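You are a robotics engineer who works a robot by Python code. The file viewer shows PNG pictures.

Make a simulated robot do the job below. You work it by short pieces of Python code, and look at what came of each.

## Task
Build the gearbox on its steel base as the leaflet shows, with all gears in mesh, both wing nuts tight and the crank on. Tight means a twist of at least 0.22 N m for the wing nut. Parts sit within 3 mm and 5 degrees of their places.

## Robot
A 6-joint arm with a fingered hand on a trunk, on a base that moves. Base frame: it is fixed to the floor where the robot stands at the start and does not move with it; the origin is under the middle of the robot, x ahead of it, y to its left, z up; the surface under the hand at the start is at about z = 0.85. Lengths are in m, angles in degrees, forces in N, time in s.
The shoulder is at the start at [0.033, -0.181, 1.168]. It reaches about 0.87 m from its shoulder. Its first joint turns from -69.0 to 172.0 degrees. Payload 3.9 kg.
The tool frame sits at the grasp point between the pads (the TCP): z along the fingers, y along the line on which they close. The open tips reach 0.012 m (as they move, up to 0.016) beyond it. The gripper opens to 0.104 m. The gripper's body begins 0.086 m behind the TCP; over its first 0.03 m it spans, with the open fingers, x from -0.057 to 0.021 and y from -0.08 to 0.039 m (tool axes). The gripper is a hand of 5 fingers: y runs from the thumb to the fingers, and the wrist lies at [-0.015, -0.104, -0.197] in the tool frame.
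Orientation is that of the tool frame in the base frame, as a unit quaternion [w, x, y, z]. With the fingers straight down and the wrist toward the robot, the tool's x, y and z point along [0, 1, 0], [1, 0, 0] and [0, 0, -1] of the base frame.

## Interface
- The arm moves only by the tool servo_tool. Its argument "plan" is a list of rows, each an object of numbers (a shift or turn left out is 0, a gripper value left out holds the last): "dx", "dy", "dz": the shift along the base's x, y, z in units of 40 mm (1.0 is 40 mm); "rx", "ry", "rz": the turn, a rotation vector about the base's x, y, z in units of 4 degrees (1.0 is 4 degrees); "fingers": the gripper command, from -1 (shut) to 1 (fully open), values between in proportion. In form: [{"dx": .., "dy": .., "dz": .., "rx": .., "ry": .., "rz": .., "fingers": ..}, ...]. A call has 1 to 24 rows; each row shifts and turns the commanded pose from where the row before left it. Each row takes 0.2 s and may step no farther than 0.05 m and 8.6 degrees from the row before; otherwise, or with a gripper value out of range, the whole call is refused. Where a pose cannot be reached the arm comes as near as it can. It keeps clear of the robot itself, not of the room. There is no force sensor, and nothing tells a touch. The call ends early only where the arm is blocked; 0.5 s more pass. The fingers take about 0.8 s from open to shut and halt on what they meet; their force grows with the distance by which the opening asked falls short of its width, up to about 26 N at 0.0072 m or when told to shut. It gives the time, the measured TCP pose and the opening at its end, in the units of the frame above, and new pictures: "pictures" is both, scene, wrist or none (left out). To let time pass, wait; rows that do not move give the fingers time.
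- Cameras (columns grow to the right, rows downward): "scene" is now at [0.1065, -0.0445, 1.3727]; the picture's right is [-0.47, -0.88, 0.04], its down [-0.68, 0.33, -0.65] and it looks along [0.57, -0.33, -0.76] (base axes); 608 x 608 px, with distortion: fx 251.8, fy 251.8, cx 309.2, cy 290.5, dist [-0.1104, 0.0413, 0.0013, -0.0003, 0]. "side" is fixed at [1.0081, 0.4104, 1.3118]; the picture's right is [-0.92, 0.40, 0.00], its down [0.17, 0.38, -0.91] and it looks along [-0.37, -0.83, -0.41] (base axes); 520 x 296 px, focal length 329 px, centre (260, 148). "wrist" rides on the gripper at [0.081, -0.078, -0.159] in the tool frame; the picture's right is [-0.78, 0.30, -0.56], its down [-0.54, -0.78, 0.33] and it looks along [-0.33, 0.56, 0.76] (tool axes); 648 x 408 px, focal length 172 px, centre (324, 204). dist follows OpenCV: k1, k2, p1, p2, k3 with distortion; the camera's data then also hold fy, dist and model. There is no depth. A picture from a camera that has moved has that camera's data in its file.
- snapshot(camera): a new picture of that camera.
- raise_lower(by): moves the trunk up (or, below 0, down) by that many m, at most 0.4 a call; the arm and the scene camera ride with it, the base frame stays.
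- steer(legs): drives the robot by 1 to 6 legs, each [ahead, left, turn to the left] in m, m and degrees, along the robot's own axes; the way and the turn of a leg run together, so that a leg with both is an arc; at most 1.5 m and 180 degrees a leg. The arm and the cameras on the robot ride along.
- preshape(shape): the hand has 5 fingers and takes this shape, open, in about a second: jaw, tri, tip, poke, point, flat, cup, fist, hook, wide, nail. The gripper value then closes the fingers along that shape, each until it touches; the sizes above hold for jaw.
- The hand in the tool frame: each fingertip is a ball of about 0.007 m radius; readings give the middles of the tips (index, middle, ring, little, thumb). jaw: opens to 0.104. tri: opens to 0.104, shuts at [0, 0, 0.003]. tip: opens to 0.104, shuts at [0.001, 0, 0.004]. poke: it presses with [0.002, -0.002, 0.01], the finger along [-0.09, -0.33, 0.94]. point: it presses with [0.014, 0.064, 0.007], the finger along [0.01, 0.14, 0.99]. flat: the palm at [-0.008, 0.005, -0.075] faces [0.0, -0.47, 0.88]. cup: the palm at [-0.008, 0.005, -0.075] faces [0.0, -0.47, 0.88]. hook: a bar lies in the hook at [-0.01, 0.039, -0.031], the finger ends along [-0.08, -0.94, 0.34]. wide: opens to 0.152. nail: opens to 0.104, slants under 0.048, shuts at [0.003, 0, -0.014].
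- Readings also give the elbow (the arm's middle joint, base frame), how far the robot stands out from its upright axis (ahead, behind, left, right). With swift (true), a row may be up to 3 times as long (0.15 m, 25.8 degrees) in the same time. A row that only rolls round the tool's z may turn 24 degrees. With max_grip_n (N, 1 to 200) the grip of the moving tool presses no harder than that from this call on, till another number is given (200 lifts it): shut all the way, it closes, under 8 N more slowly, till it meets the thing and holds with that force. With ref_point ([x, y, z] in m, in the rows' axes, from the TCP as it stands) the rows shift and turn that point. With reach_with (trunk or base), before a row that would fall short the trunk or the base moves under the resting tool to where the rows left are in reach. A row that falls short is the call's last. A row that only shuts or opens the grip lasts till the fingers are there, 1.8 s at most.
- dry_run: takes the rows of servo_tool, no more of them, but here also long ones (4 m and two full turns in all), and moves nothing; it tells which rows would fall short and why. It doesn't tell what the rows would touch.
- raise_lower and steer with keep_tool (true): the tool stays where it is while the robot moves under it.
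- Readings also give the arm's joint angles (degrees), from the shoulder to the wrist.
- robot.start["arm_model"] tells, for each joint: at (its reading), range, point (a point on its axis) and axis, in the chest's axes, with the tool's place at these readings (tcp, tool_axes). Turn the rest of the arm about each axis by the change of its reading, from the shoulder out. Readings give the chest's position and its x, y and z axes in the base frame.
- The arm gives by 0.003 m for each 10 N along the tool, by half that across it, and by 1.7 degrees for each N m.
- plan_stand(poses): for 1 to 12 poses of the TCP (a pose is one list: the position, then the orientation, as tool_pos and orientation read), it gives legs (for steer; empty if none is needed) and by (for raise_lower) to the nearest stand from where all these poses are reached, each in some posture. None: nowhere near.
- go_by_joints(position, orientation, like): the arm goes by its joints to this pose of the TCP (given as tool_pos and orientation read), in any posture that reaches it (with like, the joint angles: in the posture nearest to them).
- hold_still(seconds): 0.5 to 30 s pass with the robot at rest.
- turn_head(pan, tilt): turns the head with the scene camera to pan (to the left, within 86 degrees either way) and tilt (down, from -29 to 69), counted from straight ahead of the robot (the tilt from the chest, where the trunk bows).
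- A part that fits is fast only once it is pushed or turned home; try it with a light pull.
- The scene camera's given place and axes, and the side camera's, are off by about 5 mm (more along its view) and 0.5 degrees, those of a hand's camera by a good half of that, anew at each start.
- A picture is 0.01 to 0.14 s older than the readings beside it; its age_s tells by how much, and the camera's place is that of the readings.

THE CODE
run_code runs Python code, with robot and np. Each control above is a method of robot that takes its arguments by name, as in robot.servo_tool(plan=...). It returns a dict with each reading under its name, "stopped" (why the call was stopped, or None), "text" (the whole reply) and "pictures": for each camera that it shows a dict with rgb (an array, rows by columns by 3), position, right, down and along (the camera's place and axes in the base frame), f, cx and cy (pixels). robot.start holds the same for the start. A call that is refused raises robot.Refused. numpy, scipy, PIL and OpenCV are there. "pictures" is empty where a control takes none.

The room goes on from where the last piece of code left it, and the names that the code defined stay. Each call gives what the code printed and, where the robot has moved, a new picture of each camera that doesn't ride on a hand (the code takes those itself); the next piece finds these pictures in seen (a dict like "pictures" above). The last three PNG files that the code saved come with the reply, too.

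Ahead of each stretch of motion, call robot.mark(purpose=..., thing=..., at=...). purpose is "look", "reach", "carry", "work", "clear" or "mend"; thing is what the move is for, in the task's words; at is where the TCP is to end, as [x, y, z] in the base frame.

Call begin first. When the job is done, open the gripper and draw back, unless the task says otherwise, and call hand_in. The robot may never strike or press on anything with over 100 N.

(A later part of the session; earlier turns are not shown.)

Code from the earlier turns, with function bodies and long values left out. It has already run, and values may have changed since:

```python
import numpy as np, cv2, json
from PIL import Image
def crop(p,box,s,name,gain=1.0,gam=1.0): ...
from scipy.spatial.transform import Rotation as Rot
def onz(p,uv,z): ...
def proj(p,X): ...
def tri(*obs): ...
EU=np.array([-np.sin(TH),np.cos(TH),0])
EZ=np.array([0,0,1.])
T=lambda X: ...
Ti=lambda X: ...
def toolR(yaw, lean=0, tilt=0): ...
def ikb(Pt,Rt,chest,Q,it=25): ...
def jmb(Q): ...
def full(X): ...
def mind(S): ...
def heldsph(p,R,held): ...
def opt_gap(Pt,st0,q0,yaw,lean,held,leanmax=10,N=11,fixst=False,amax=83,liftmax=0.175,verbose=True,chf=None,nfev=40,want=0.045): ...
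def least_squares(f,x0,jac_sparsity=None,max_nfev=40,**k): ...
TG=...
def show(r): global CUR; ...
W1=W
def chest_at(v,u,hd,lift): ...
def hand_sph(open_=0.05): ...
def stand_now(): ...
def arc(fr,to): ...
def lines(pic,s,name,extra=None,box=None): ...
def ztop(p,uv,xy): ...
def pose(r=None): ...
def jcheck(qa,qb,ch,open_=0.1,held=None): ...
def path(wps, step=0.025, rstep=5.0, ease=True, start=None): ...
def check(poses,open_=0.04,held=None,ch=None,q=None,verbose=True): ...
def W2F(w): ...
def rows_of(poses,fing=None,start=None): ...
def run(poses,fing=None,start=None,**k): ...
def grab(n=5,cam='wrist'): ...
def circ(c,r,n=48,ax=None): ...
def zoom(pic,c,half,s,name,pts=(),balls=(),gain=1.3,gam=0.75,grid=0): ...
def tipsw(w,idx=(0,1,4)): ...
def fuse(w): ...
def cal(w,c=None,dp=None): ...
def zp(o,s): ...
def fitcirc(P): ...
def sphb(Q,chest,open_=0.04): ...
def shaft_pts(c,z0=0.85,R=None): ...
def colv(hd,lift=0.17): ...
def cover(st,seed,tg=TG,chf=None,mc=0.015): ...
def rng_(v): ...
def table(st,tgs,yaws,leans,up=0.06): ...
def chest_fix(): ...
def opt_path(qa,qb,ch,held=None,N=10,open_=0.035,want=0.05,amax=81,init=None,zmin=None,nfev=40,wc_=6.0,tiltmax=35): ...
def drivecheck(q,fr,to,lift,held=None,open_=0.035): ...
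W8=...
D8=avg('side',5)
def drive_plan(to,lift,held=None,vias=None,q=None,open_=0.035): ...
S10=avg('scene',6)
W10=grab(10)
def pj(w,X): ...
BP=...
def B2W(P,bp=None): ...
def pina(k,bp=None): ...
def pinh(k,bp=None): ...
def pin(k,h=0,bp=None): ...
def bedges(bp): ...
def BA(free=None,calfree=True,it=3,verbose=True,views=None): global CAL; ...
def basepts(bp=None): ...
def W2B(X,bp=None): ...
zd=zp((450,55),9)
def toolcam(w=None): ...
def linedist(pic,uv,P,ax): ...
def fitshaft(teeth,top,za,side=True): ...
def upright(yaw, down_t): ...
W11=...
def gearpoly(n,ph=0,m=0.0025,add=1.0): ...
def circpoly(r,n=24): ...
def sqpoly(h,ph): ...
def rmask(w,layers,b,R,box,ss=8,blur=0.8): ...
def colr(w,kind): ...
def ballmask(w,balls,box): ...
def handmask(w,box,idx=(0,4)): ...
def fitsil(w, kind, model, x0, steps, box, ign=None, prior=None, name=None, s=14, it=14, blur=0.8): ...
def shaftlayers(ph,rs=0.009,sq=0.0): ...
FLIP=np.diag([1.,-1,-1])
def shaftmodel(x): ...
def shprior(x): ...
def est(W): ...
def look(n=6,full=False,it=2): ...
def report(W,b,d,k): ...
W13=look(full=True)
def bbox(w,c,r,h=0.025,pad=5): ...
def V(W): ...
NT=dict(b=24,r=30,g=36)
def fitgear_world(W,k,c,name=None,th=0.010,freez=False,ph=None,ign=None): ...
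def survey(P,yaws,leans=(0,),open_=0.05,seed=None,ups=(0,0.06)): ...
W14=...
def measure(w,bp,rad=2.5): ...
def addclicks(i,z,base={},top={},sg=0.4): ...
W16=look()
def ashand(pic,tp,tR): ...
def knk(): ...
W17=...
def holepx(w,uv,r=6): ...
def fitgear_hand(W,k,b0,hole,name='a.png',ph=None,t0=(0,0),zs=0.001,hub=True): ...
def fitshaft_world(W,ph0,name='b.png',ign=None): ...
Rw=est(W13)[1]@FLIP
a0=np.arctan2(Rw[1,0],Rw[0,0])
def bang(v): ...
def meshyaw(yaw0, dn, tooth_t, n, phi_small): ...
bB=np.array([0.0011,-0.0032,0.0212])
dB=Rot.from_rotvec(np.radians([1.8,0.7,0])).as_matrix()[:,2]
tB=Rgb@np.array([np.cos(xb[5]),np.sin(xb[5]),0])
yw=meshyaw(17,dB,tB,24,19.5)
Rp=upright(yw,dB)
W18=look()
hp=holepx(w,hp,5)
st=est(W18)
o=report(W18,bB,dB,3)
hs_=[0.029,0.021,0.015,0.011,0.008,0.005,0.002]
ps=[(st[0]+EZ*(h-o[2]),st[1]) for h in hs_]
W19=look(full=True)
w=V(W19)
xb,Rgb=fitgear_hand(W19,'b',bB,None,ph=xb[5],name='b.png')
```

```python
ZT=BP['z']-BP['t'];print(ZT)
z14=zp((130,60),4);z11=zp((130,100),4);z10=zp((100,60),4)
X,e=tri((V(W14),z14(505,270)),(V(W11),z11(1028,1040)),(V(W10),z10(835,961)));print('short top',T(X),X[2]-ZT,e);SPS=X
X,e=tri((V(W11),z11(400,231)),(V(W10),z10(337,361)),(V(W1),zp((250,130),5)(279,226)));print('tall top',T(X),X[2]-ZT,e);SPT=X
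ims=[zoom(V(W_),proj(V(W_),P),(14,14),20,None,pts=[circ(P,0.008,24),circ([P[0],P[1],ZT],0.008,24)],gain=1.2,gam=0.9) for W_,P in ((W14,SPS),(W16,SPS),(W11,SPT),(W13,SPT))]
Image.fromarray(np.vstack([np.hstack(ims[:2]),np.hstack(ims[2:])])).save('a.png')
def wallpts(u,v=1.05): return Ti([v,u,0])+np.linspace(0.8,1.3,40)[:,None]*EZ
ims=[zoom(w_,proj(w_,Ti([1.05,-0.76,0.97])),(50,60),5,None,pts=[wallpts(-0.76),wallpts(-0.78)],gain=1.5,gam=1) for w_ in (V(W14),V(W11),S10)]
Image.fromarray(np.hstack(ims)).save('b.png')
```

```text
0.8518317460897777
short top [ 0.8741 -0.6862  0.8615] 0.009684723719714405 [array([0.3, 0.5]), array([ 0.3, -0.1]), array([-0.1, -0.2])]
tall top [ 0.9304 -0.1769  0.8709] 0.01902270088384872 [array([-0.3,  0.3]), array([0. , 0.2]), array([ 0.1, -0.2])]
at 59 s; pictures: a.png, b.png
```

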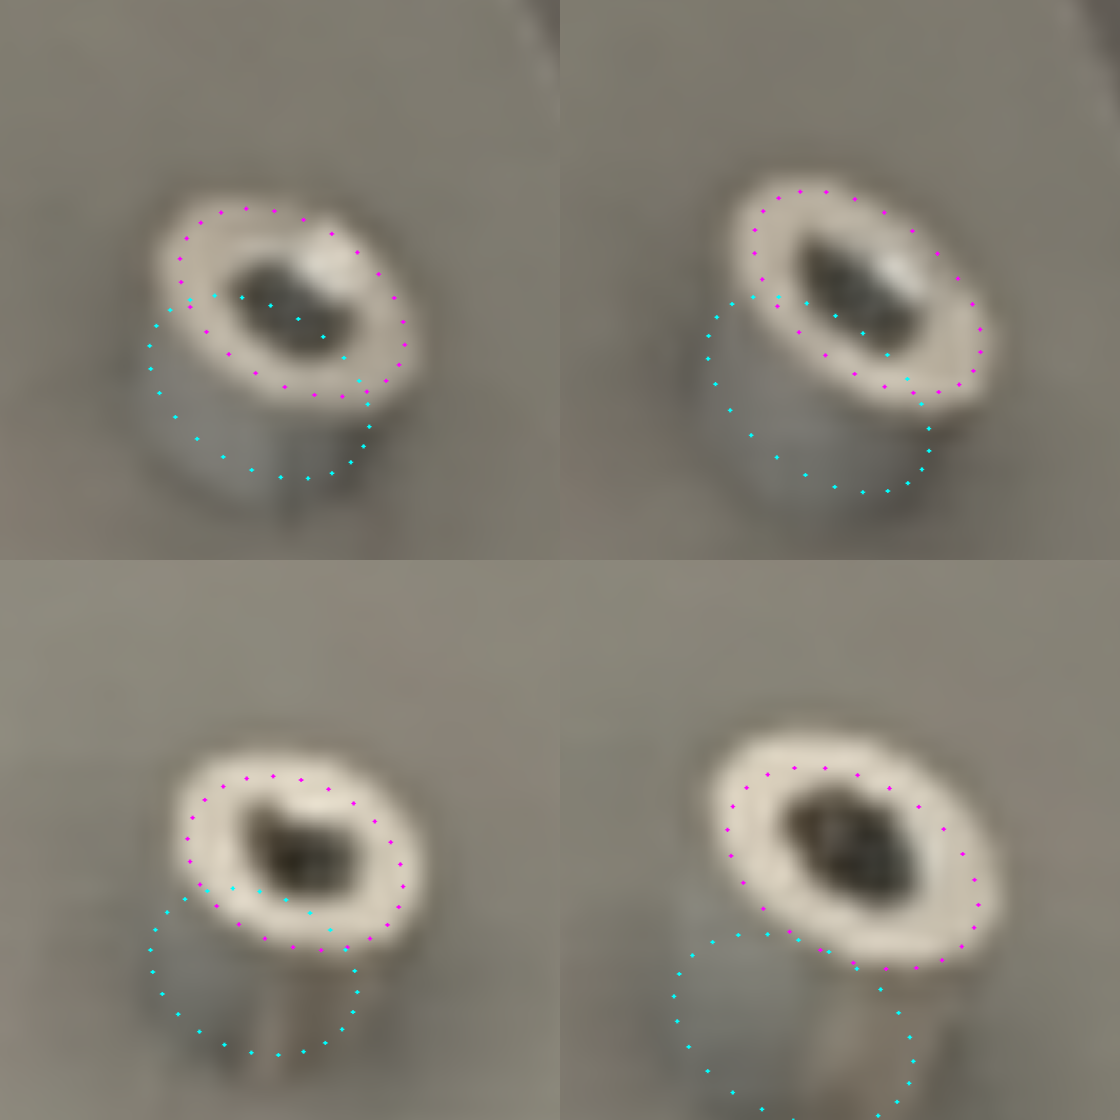

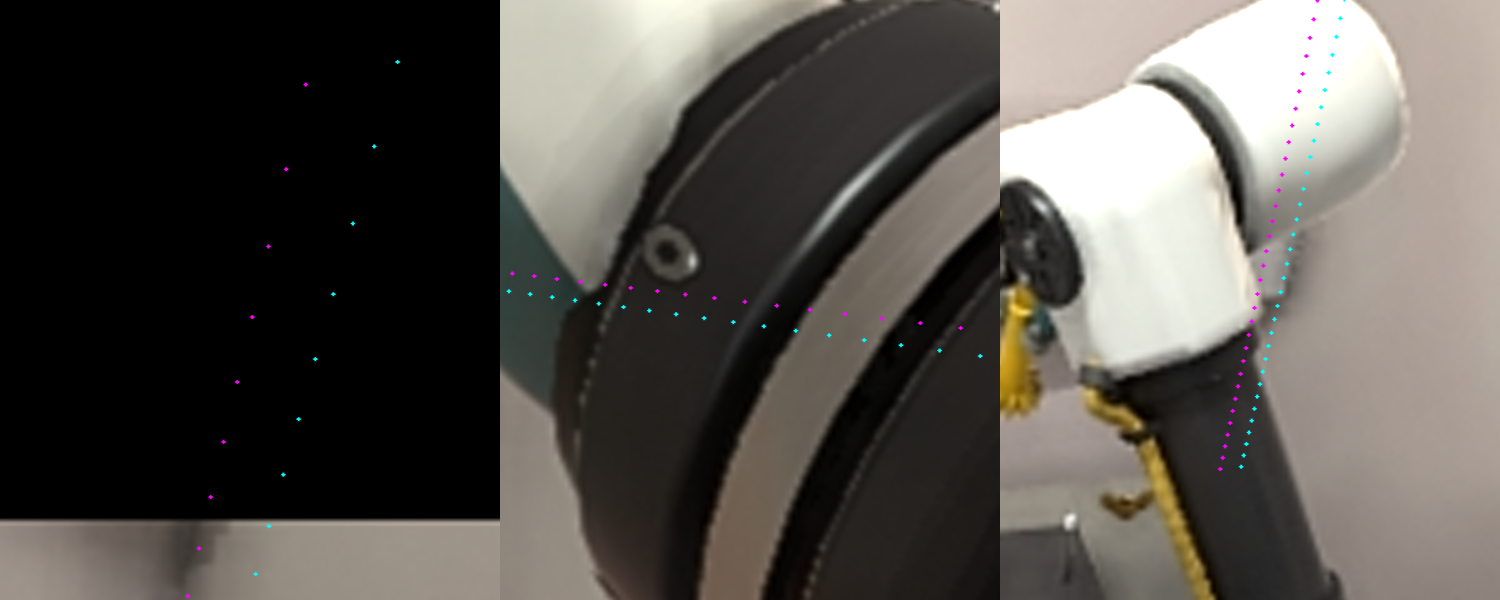

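```python
def hand_sph(open_=0.05):
    H=[[0.085,-0.085,-0.168,0.021],[0.05,-0.08,-0.165,0.014]]
    for x in (0.004,-0.018,-0.037):
        H+= [[x,-0.025,-0.105,0.022],[x,0.0,-0.092,0.02],[x,0.02-(0.006 if x<-0.03 else 0),-0.076,0.016]]
    o=open_/2+0.007
    for x in (0.009,-0.009):
        H+=[[x,0.026+o*0.5,-0.032,0.010],[x,0.013+o*0.87,-0.008,0.009],[x,o,0.004,0.008]]
    H+=[[-0.028,0.012,-0.037,0.010],[-0.045,0.010,-0.047,0.010],[-0.027,-0.004,-0.042,0.009],[-0.04,-0.005,-0.05,0.009]]
    H+=[[0,-o,0.003,0.008],[0,-o*0.85-0.012,-0.015,0.010],[0,-o*0.4-0.022,-0.055,0.015],[0,-0.035,-0.08,0.017]]
    return np.array(H)
survey(np.r_[SPS[:2],0.865],range(-70,31,10),leans=(0,),open_=0.032,ups=(0,0.05))
survey(np.r_[SPS[:2],0.865],range(-30,31,10),leans=(-10,),open_=0.032,ups=(0,0.05))
TG.update(spS=[0.874,-0.686,0.865],spT=[0.930,-0.177,0.872],red=[0.713,-0.538,0.874],green=[0.7265,-0.336,0.874],p4=[0.876,-0.435,0.877],p5=[0.874,-0.495,0.885],s6=[0.873,-0.556,0.905],s1=[0.878,-0.288,0.905])
TB={}
for h in (25,35,45):
  for u in (-0.42,-0.36,-0.3,-0.25):
    for l in (0.04,0.08,0.12):
        st=(0.373-0.02-colv(h),u,h,l);TB[st]=table(st,['spS','spT','red','nutR'],np.arange(-90,61,10),dict(spS=[0],spT=[0],red=[0],nutR=[0]),up=0.04)
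for st,o in sorted(TB.items(),key=lambda kv:-sum(min(max(v[0],-10),25) for v in kv[1].values()))[:14]:
    print(np.round(st,3),{k:(v[0],int(v[1])) for k,v in o.items() if v[0]>0})
```

```text
-70 0 [49, 21, 0, 31, -20, -68, 76] e0.014 wallR 41 | [64, 22, 0, 10, -27, -63, 79] e0.000 wallR 23
-60 0 [60, 22, 0, 8, -25, -52, 72] e0.009 wallR 28 | [53, 24, 0, 31, -19, -67, 65] e0.000 wallR 25
-50 0 [51, 24, 0, 25, -16, -54, 59] e0.000 wallR 21 | [48, 25, 0, 40, -12, -66, 55] e0.000 wallR 21
-40 0 [46, 25, 0, 34, -8, -54, 46] e0.000 wallR 18 | [44, 27, 0, 46, -5, -64, 44] e0.000 wallR 18
-30 0 [43, 27, 0, 39, 0, -52, 34] e0.000 wallR 17 | [42, 29, 0, 50, 3, -62, 33] e0.000 wallR 17
-20 0 [42, 29, 0, 41, 10, -51, 20] e0.000 wallR 16 | [40, 31, 0, 52, 11, -61, 21] e0.000 wallR 16
-10 0 [42, 31, 0, 41, 19, -50, 6] e0.000 wallR 15 | [40, 33, 0, 52, 20, -60, 9] e0.000 wallR 15
0 0 [44, 33, 0, 38, 29, -50, -10] e0.000 wallR 11 | [42, 35, 0, 50, 29, -59, -5] e0.000 wallR 11
10 0 [51, 34, 0, 27, 38, -50, -30] e0.000 wallR -7 | [45, 37, 0, 45, 37, -60, -20] e0.000 wallR -7
20 0 [43, 36, 0, 42, 46, -58, -35] e0.011 wallR -7 | [52, 37, 0, 35, 44, -61, -38] e0.000 wallR -24
30 0 [46, 36, 0, 38, 52, -65, -49] e0.039 wallR -11 | [72, 36, 0, 3, 44, -57, -64] e0.013 wallR -28
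-30 -10 [50, 24, 0, 27, -14, -52, 36] e0.000 wallR 26 | [47, 26, 0, 42, -10, -63, 32] e0.000 wallR 26
-20 -10 [45, 26, 0, 35, -5, -51, 23] e0.000 wallR 24 | [43, 28, 0, 47, -2, -62, 21] e0.000 wallR 24
-10 -10 [42, 28, 0, 40, 5, -50, 9] e0.000 wallR 24 | [41, 30, 0, 51, 7, -60, 9] e0.000 wallR 24
0 -10 [41, 30, 0, 43, 15, -50, -4] e0.000 wallR 26 | [40, 32, 0, 53, 16, -59, -3] e0.000 wallR 26
10 -10 [42, 32, 0, 42, 25, -50, -19] e0.000 wallR 27 | [40, 34, 0, 53, 25, -59, -15] e0.000 wallR 27
20 -10 [44, 33, 0, 39, 35, -51, -36] e0.000 wallR 8 | [41, 36, 0, 51, 35, -60, -29] e0.000 wallR 8
30 -10 [52, 34, 0, 27, 44, -52, -55] e0.000 wallR -10 | [45, 37, 0, 46, 43, -61, -45] e0.000 wallR -10
[ 0.145 -0.3   35.     0.08 ] {'spS': (25, -60), 'spT': (4, 30), 'red': (21, -60), 'nutR': (24, -20)}
[ 0.15 -0.42 25.    0.04] {'spS': (25, -60), 'red': (130, -30), 'nutR': (26, -40)}
[ 0.15 -0.36 25.    0.04] {'spS': (25, -60), 'red': (98, -30), 'nutR': (25, -30)}
[ 0.145 -0.42  35.     0.08 ] {'spS': (25, -60), 'red': (39, -30), 'nutR': (26, -40)}
[ 0.15 -0.42 25.    0.08] {'spS': (25, -60), 'red': (125, -30), 'nutR': (24, 0)}
[ 0.145 -0.42  35.     0.12 ] {'spS': (25, -60), 'red': (96, -50), 'nutR': (24, 0)}
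[ 0.145 -0.3   35.     0.04 ] {'spS': (25, -60), 'spT': (22, 50), 'nutR': (26, -40)}
[ 0.147 -0.36  45.     0.04 ] {'spS': (24, -80), 'spT': (23, 40), 'nutR': (26, -40)}
[ 0.147 -0.3   45.     0.12 ] {'spS': (25, -60), 'spT': (22, 40), 'nutR': (25, -30)}
[ 0.147 -0.36  45.     0.08 ] {'spS': (24, -80), 'spT': (22, 40), 'nutR': (26, -40)}
[ 0.147 -0.3   45.     0.08 ] {'spS': (24, -80), 'spT': (22, 40), 'nutR': (26, -40)}
[ 0.147 -0.25  45.     0.08 ] {'spS': (24, -80), 'spT': (22, 40), 'nutR': (25, -30)}
[ 0.147 -0.3   45.     0.04 ] {'spS': (22, -90), 'spT': (23, 40), 'nutR': (26, -40)}
[ 0.147 -0.25  45.     0.04 ] {'spS': (22, -90), 'spT': (23, 40), 'nutR': (26, -40)}
at 59 s; pictures: none, as the robot has not moved
```

```python
H8=ashand(D8,*fuse(W8))
u=proj(H8,[0.0018,0.001,0.0635]);o=np.array(zd(436,968))-u;print(o)
H8['cx']+=o[0];H8['cy']+=o[1]
tp=[[0.009,0.0112,0.0043],[-0.009,0.0124,0.0032],[0.0002,-0.0124,0.0032]]
zoom(H8,(497,103),(23,20),26,'a.png',balls=[(np.array(t),0.007) for t in tp[1:]],pts=[np.array([[0,y,0.012] for y in np.arange(-0.025,0.003,0.003)]),np.array([[-0.009,y,0.012] for y in np.arange(0.0,0.03,0.003)])],gain=1.3)
```

```text
[-1.9116 -2.084 ]
a.png origin 474 83 scale 26
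at 59 s; pictures: a.png
```

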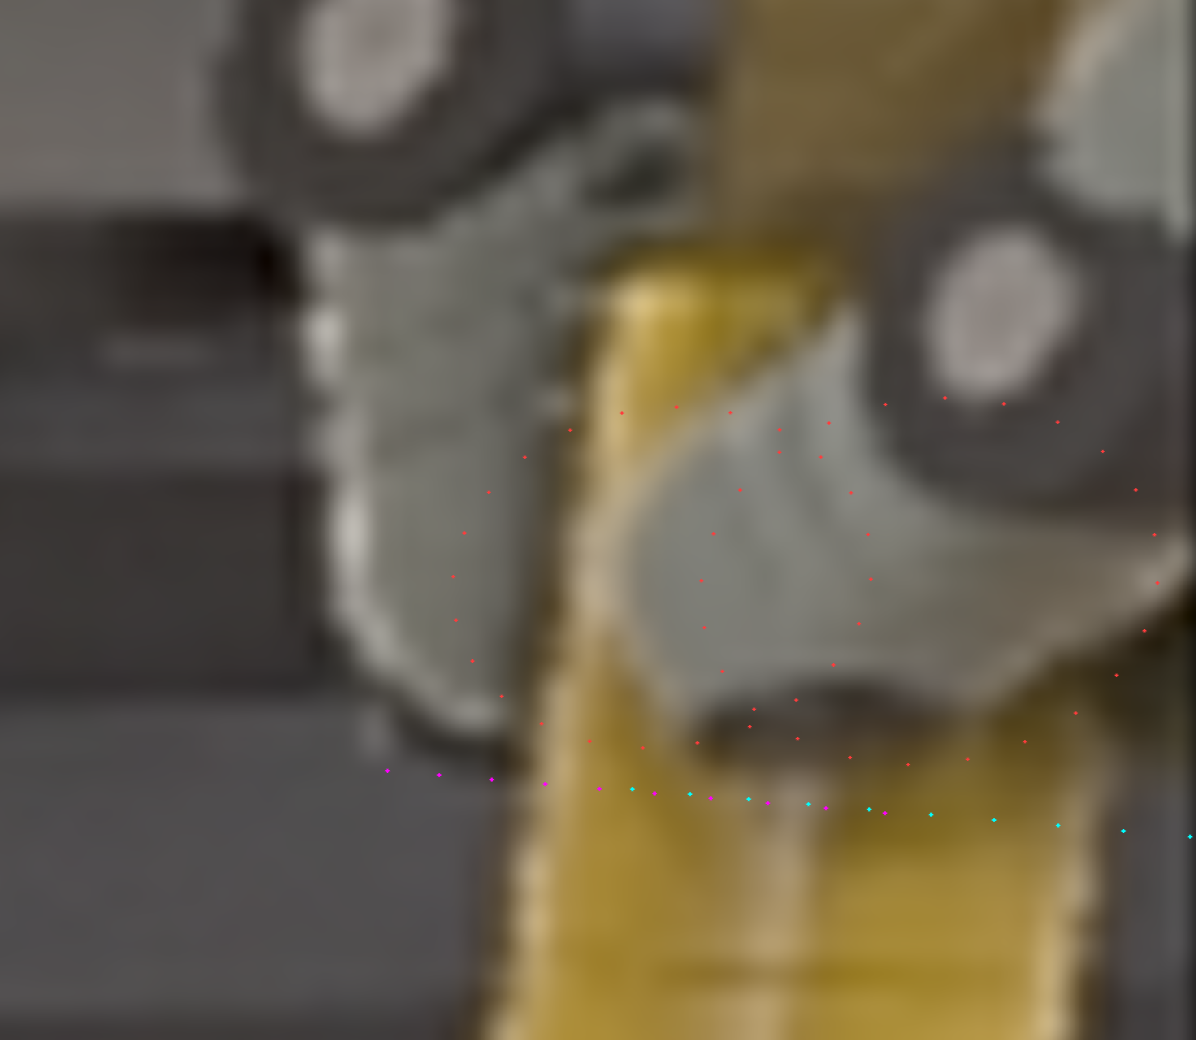

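```python
st=est(W19);Rs=toolR(-36)
tg=np.r_[SPS[:2],0.892]
wps=[(st[0]+EZ*0.05,toolR(15)),(Ti([0.872,-0.45,0.965]),toolR(2)),(Ti([0.868,-0.60,0.962]),toolR(-28)),(np.r_[SPS[:2],0.925]+EU*0.006,Rs),(tg,Rs)]
ps=path(wps,[0.022,0.035,0.04,0.03,0.02],rstep=6.5,start=st);Q,e,c_=check(ps,0.034)
print(robot.dry_run(plan=rows_of(ps))['text'])
if e<1e-3 and c_>0.014:
    robot.mark(purpose='clear',thing='blue gear',at=[float(v) for v in wps[0][0]])
    show(robot.servo_tool(plan=[dict(fingers=W2F(0.047))]))
    W20=look();zoom(V(W20),(300,225),(62,62),10,'b.png',pts=[circ(pin(3,0.002),0.0325),circ(pin(3,0.022),0.0045,12),pin(3,BP['h3'])],gain=1.6)
    robot.mark(purpose='reach',thing='short spacer',at=[float(v) for v in np.r_[SPS[:2],0.864]])
    run(ps,fing=[W2F(0.047)]*5+[W2F(0.030)]*30,start=st)
    W21=look(full=True);w=V(W21)
    zoom(w,(312,236),(32,32),18,'a.png',pts=[circ(np.r_[SPS[:2],ZT+0.010],0.009,24),circ([SPS[0],SPS[1],ZT],0.009,24)],balls=tipsw(w),gain=1.4)
    crop(W21,(0,0,430,408),3,'c.png',1.2,0.85)
```

```text
rows 17 ikerr 0.0000 jm 29 maxdq 5 alpha 6..28 elb min 43 |j6| min 59 {'duct': 0.079, 'wallR': 0.018} end [ 43.  27.   0.  43.  -3. -59.  40.]
every row is in reach
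fingertips at the last pose, as now bent (base frame): [[0.68, -0.901, 0.886], [0.664, -0.91, 0.887], [0.639, -0.905, 0.957], [0.629, -0.911, 0.962], [0.647, -0.874, 0.887]]
t 60.4 stop None T [ 0.8781 -0.3841  0.8847] yaw 17.7 z [ 0.0351  0.006  -0.9994] w 0.047 q [42.1, 6.2, 0.0, 56.7, 6.9, -59.3, -4.3]
  stand [ 0.1561 -0.3127] 17.4 chest [0.0432, -0.3453, 1.295] trunk [-0.397, 0.06] tips [[0.008, 0.0291, 0.0052], [-0.0088, 0.0294, 0.0042], [-0.0249, -0.0069, -0.0566], [-0.0367, -0.0081, -0.0628], [-0.0003, -0.0323, 0.0041]]
b.png origin 238 163 scale 10
t 65.0 stop None T [ 0.8747 -0.6872  0.889 ] yaw -36.2 z [-0.0095  0.0032 -1.    ] w 0.0286 q [43.9, 27.1, 0.0, 42.2, -3.6, -59.4, 40.4]
  stand [ 0.156  -0.3127] 17.4 chest [0.0443, -0.345, 1.2955] trunk [-0.397, 0.06] tips [[0.0074, 0.0215, 0.0046], [-0.0092, 0.0221, 0.0038], [-0.0251, -0.0072, -0.0549], [-0.0361, -0.008, -0.0619], [-0.0003, -0.0231, 0.0035]]
  err mm [ 0.7 -1.  -3. ] deg [ 0.18  0.54 -0.16]
cost 71.9 {'x': '730.1+-0.5', 'y': '-638.8+-0.5', 'yaw': '-1864.9+-1.5', 'z': '863.0+-0.9', 'L': '318.3+-0.4', 'W': '118.4+-0.3', 't': '10.4+-0.5', 'la0': '-139.9+-0.2', 'la1': '-39.3+-0.2', 'lb0': '-55.6+-0.1', 'lb1': '-39.0+-0.1', 's1': '-134.3+-0.3', 'p2': '-84.3+-0.2', 's6': '134.5+-0.3', 'h2': '39.2+-1.2', 'h3': '54.7+-0.5', 'hs': '67.7+-0.4'}
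CAL [ 1.  -0.6 -1.8 -3.6 -5.   2.4] [0.4 0.5 0.8 1.2 1.  1.2] n [267, 287, 43, 245, 211, 181, 50, 55, 57, 233, 198, 184, 181, 36]
dp [[-0.3, 0.8, 0.2, 0.3, 0.2, 0.2], [-0.3, 0.3, -0.5, 0.8, -0.7, 0.8], [-0.0, 0.0, -0.4, -0.4, 0.1, -0.1]]
click rms 0.28 [[-0.2, -0.0], [-0.2, 0.3], [0.1, -0.1], [-0.0, -0.1], [-0.1, 0.1], [-0.2, 0.1], [0.0, 0.1], [-0.3, 0.7], [0.3, 0.8], [-0.0, -0.3]]
a.png origin 280 204 scale 18
at 65 s; pictures: scene, side, b.png, a.png, c.png
```

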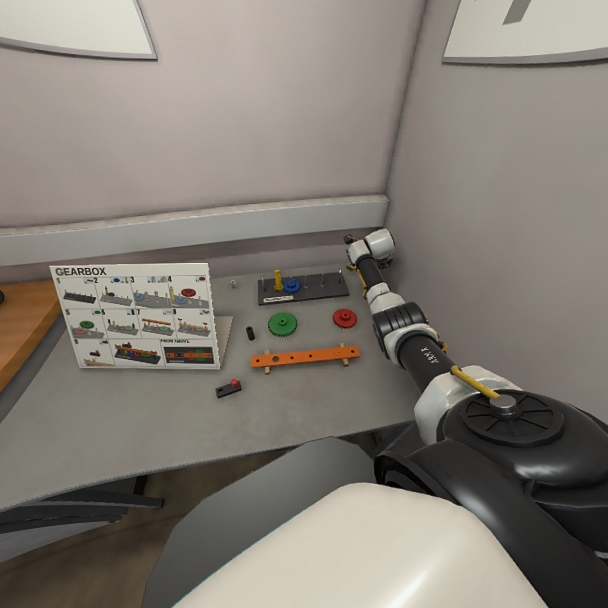

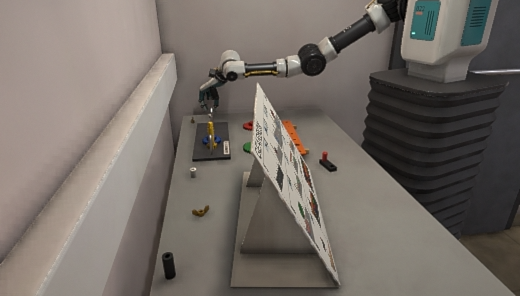

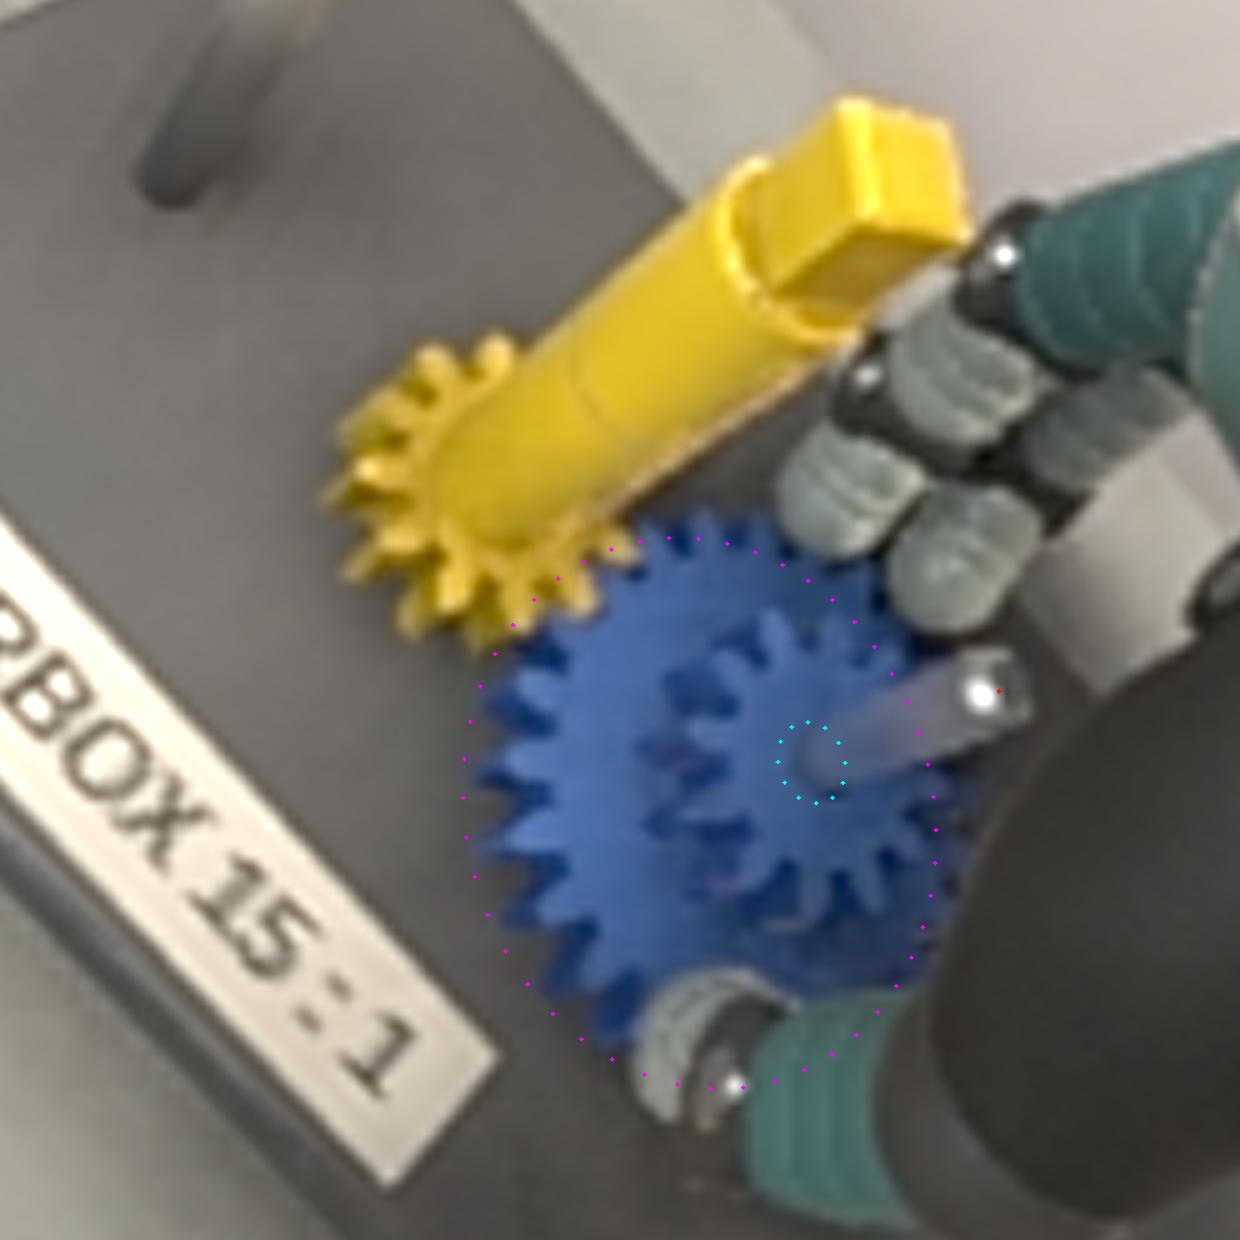

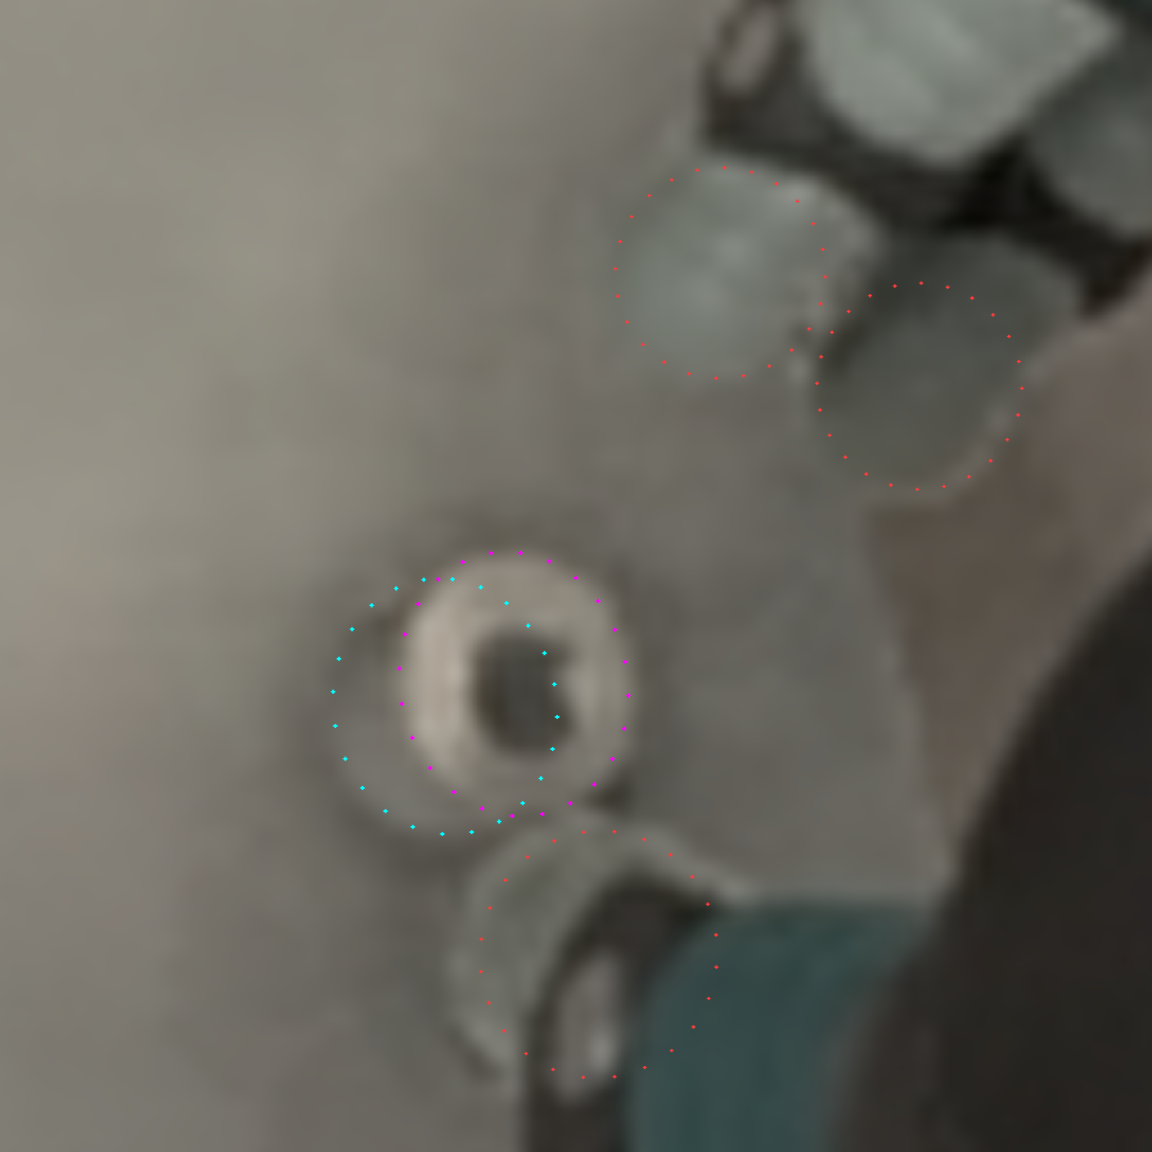

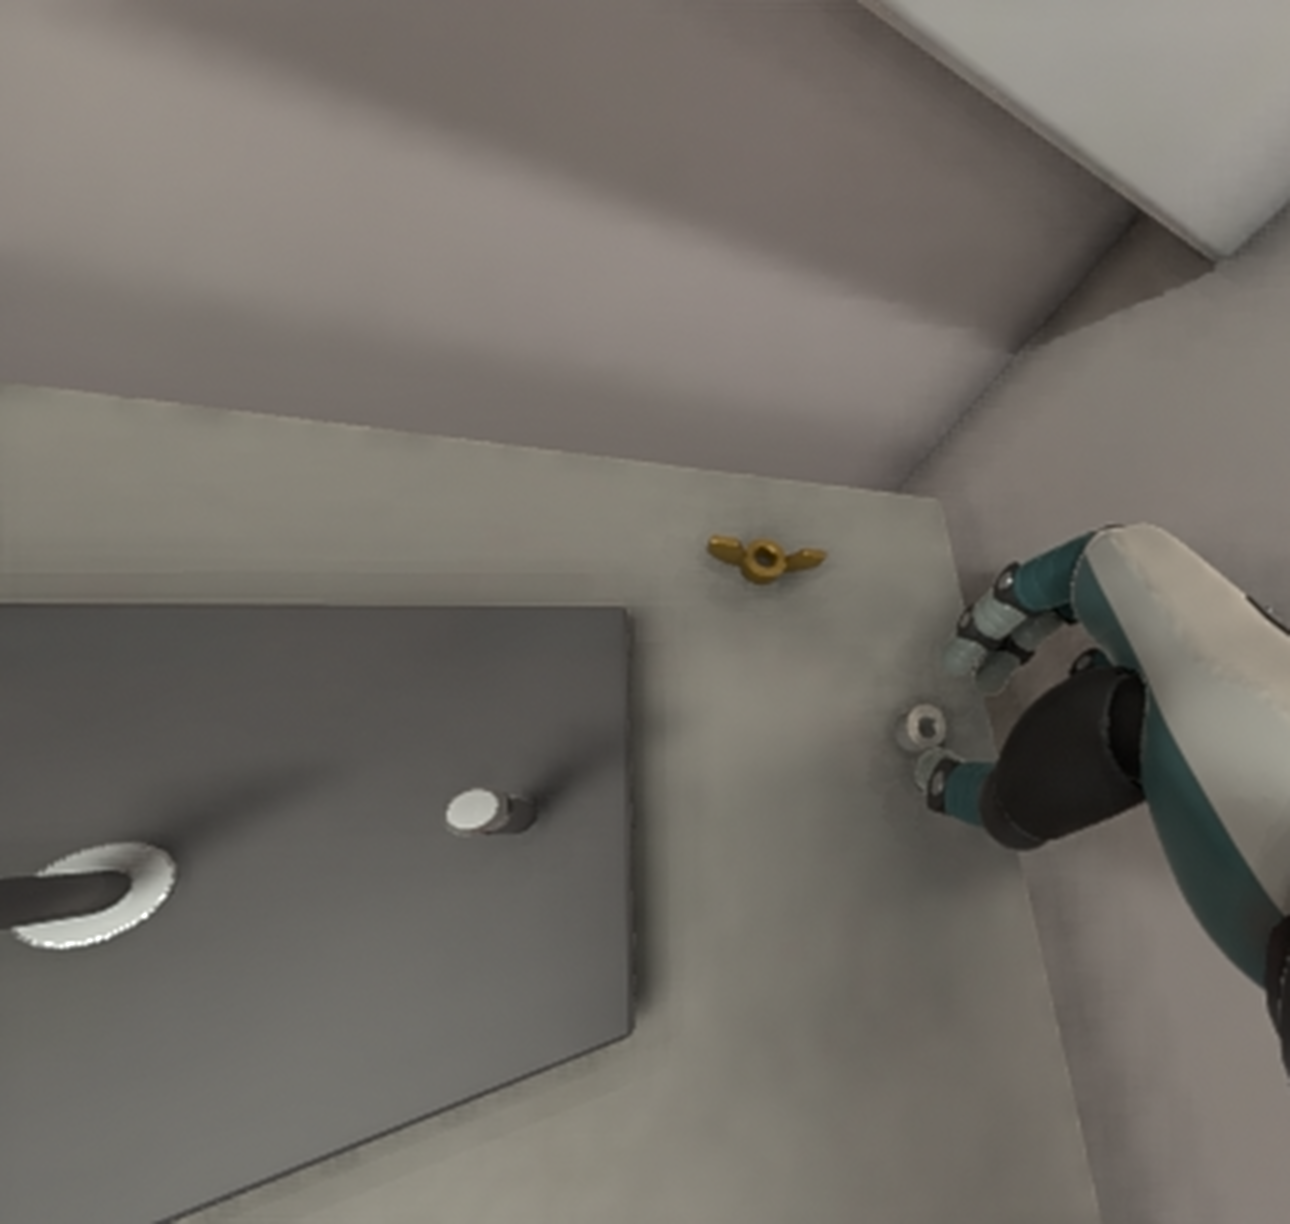

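```python
ZT=BP['z']-BP['t'];z=zp((280,204),18)
c=onz(V(W21),z(518,685),ZT+0.010);print(T(c),T(SPS));SPS=c;st=est(W21)
gp=np.r_[SPS[:2],ZT+0.0124]-Rs@np.array([0.0,0.001,0])
ps=[(gp+EZ*d,Rs) for d in (0.017,0.009,0.004,0.001,0)]
run(ps,fing=W2F(0.024),start=st)
W22=look();print(est(W22)[0][2]-ZT)
show(robot.servo_tool(plan=[dict(fingers=-1)],max_grip_n=7))
W23=look();w=V(W23)
zoom(w,(318,236),(32,32),18,'a.png',pts=[circ(np.r_[SPS[:2],ZT+0.010],0.009,24),circ([SPS[0],SPS[1],ZT],0.009,24)],balls=tipsw(w),gain=1.6)
```

```text
[ 0.8738 -0.6859  0.8625] [ 0.8741 -0.6862  0.8615]
t 66.4 stop None T [ 0.8721 -0.6851  0.8657] yaw -35.7 z [ 0.  0. -1.] w 0.022 q [42.9, 26.2, 0.0, 39.3, -4.8, -55.0, 41.7]
  stand [ 0.156  -0.3127] 17.4 chest [0.0443, -0.3451, 1.2955] trunk [-0.397, 0.06] tips [[0.0092, 0.0211, 0.0035], [-0.0093, 0.0203, 0.0039], [-0.0254, -0.0081, -0.0558], [-0.037, -0.0077, -0.0619], [0.0, -0.0216, 0.0037]]
  err mm [-0.9  0.2  0.8] deg [0.   0.   0.31]
0.012546122009264526
t 67.8 stop None T [ 0.8724 -0.6853  0.8652] yaw -35.7 z [-0.0016 -0.0011 -1.    ] w 0.0092 q [42.9, 26.2, 0.0, 39.2, -4.8, -54.9, 41.7]
  stand [ 0.156  -0.3127] 17.4 chest [0.0442, -0.345, 1.2955] trunk [-0.397, 0.06] tips [[0.0088, 0.0102, 0.0038], [-0.0089, 0.0124, 0.0036], [-0.0246, -0.0074, -0.0597], [-0.0362, -0.0062, -0.0659], [0.0004, -0.0128, 0.0035]]
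a.png origin 286 204 scale 18
at 68 s; pictures: scene, side, a.png
```

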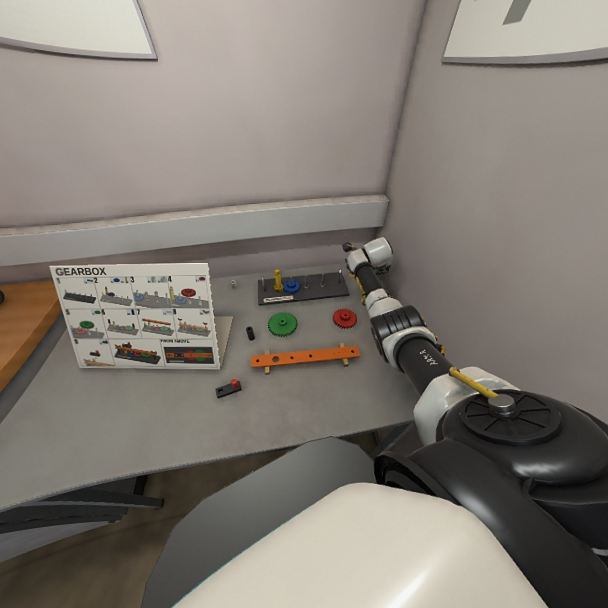

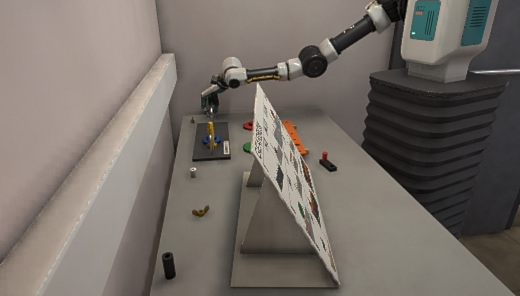

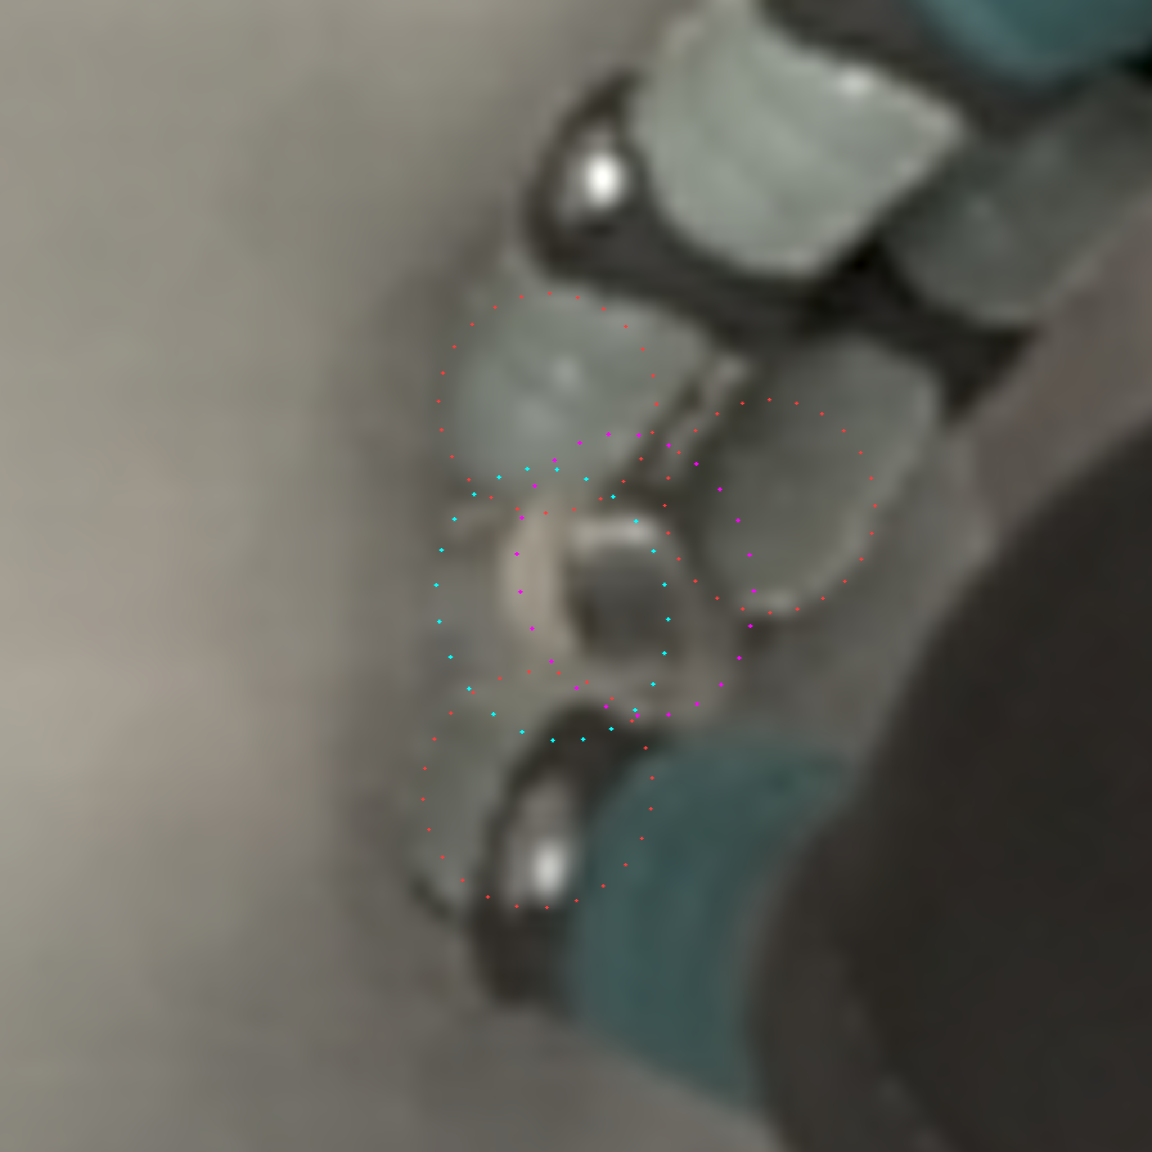

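```python
st=est(W23)
robot.mark(purpose='carry',thing='short spacer',at=[float(v) for v in pin(4,0.015)])
run([(st[0]+EZ*d,st[1]) for d in (0.004,0.011,0.02,0.027)],start=st)
W24=look();w=V(W24)
tc=toolcam(W24);z=zp((286,204),18);c=onz(toolcam(W23),z(620,592),0.0025);print(c)
zoom(tc,(318,236),(32,32),18,'a.png',pts=[circ(c,0.009,24),circ(c+[0,0,0.01],0.009,24)],gain=1.6)
```

```text
t 69.0 stop None T [ 0.8707 -0.6851  0.8935] yaw -35.7 z [ 0.  0. -1.] w 0.0092 q [41.5, 27.3, 0.0, 46.4, -3.1, -60.9, 40.7]
  stand [ 0.156  -0.3127] 17.4 chest [0.0442, -0.345, 1.2955] trunk [-0.397, 0.06] tips [[0.0088, 0.0102, 0.0038], [-0.0089, 0.0124, 0.0036], [-0.0253, -0.0054, -0.0654], [-0.0368, -0.0062, -0.07], [0.0004, -0.0128, 0.0035]]
  err mm [-1.4 -1.2  1.7] deg [ 0.12 -0.03  0.04]
[0.     0.0008 0.0025]
a.png origin 286 204 scale 18
at 69 s; pictures: scene, side, a.png
```

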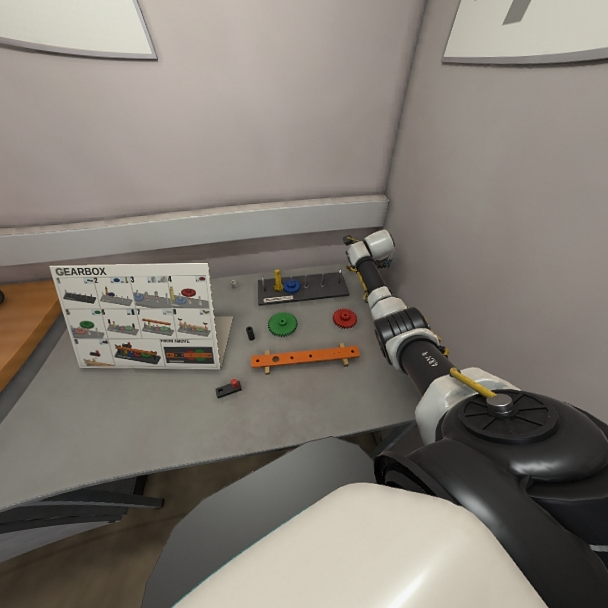

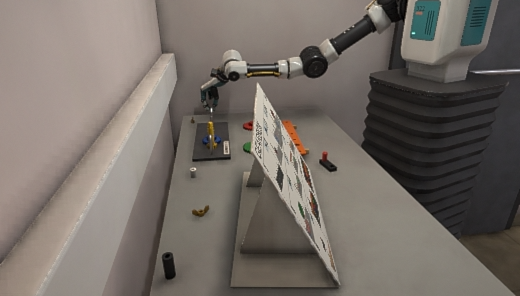

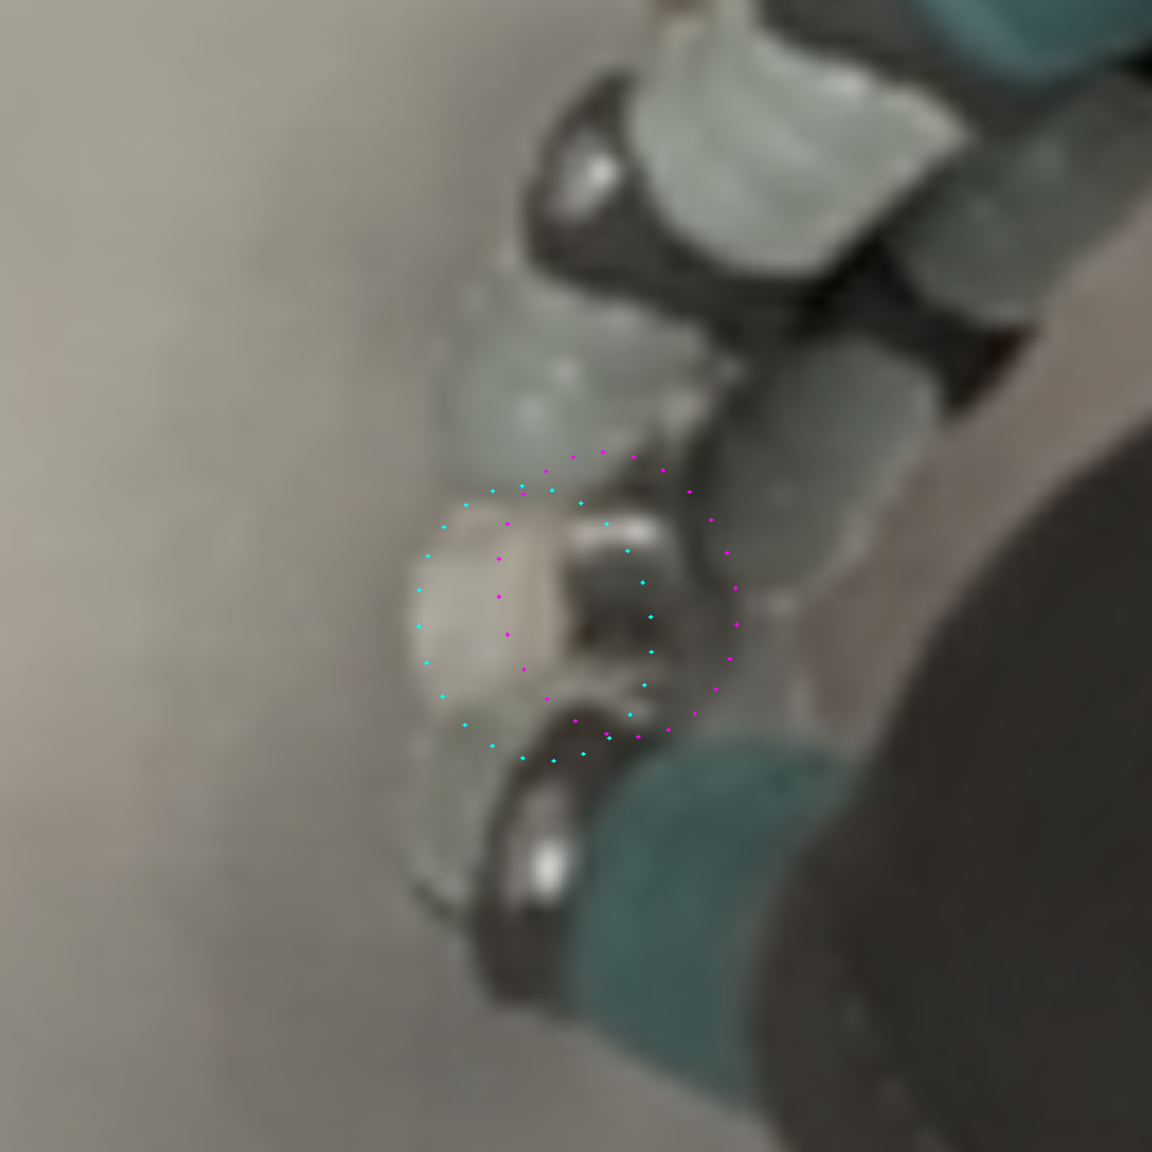

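```python
bP=np.array([0.0,0.0008,0.0125]);dP=np.array([0,0,1.]);st=est(W24);Rp=toolR(-15)
tg=pin(4,0.068)-Rp@bP
wps=[(st[0]+EZ*0.035+EU*0.012,toolR(-35)),(Ti([0.872,-0.61,0.962]),toolR(-30)),(Ti([0.875,-0.49,0.962]),toolR(-19)),(tg,Rp)]
ps=path(wps,[0.022,0.03,0.035,0.025],start=st);Q,e,c_=check(ps,0.02)
if e<1e-3 and c_>0.014:
    run(ps,start=st)
    W25=look(8,full=True);w=V(W25);report(W25,bP,dP,4)
    zoom(w,(285,225),(62,52),10,'a.png',pts=[circ(pin(4,0.002),0.009,24),np.array([pin(k,BP['h3']) for k in(3,4,5)]),circ(pin(3,0.010),0.0325),circ(pin(3,0.022),0.0175)],gain=1.5)
    zoom(toolcam(W25),(318,236),(32,32),18,'b.png',pts=[circ(c,0.009,24),circ(c+[0,0,0.01],0.009,24)],gain=1.6)
```

```text
rows 12 ikerr 0.0000 jm 29 maxdq 4 alpha 6..28 elb min 48 |j6| min 63 {'duct': 0.082, 'wallR': 0.02} end [ 43.   6.   0.  63. -14. -73.  30.]
t 72.0 stop None T [ 0.8726 -0.4349  0.9443] yaw -15.4 z [ 0.  0. -1.] w 0.0092 q [42.9, 5.5, 0.0, 63.1, -14.3, -73.2, 30.4]
  stand [ 0.156  -0.3127] 17.4 chest [0.0449, -0.3441, 1.2944] trunk [-0.397, 0.06] tips [[0.0088, 0.0102, 0.0038], [-0.0089, 0.0124, 0.0036], [-0.0253, -0.0054, -0.0654], [-0.0368, -0.0062, -0.07], [0.0004, -0.0128, 0.0035]]
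  err mm [0.9 1.6 0.8] deg [ 0.    0.   -0.37]
cost 102.3 {'x': '730.0+-0.4', 'y': '-639.3+-0.4', 'yaw': '-1865.9+-1.3', 'z': '862.9+-0.9', 'L': '318.8+-0.4', 'W': '118.9+-0.2', 't': '9.6+-0.4', 'la0': '-140.2+-0.2', 'la1': '-39.5+-0.1', 'lb0': '-55.6+-0.1', 'lb1': '-39.0+-0.1', 's1': '-134.6+-0.3', 'p2': '-84.4+-0.2', 's6': '134.6+-0.3', 'h2': '39.1+-1.2', 'h3': '54.8+-0.5', 'hs': '67.8+-0.4'}
CAL [ 1.2 -0.9 -2.  -3.2 -6.4  1.3] [0.4 0.4 0.8 1.  0.9 1.1] n [267, 287, 43, 246, 212, 181, 50, 57, 58, 233, 199, 185, 180, 37, 35, 37, 45, 203]
dp [[-0.2, 0.3, 0.2, 0.3, -0.1, -0.5], [0.7, 1.0, -1.1, -0.8, 0.2, -0.6], [0.3, -0.4, 0.0, -0.3, 0.4, 0.2]]
click rms 0.31 [[-0.2, -0.0], [-0.2, 0.3], [0.2, -0.1], [-0.0, -0.1], [-0.1, 0.1], [-0.2, 0.1], [0.0, 0.1], [-0.4, 0.9], [0.2, 1.0], [-0.0, -0.1]]
part bottom rel. pin 4 [-1.2  1.7 69.1] tilt [0. 0.] dp [ 0.3 -0.4  0.  -0.3  0.4  0.2]
a.png origin 223 173 scale 10
b.png origin 286 204 scale 18
at 72 s; pictures: scene, side, a.png, b.png
```

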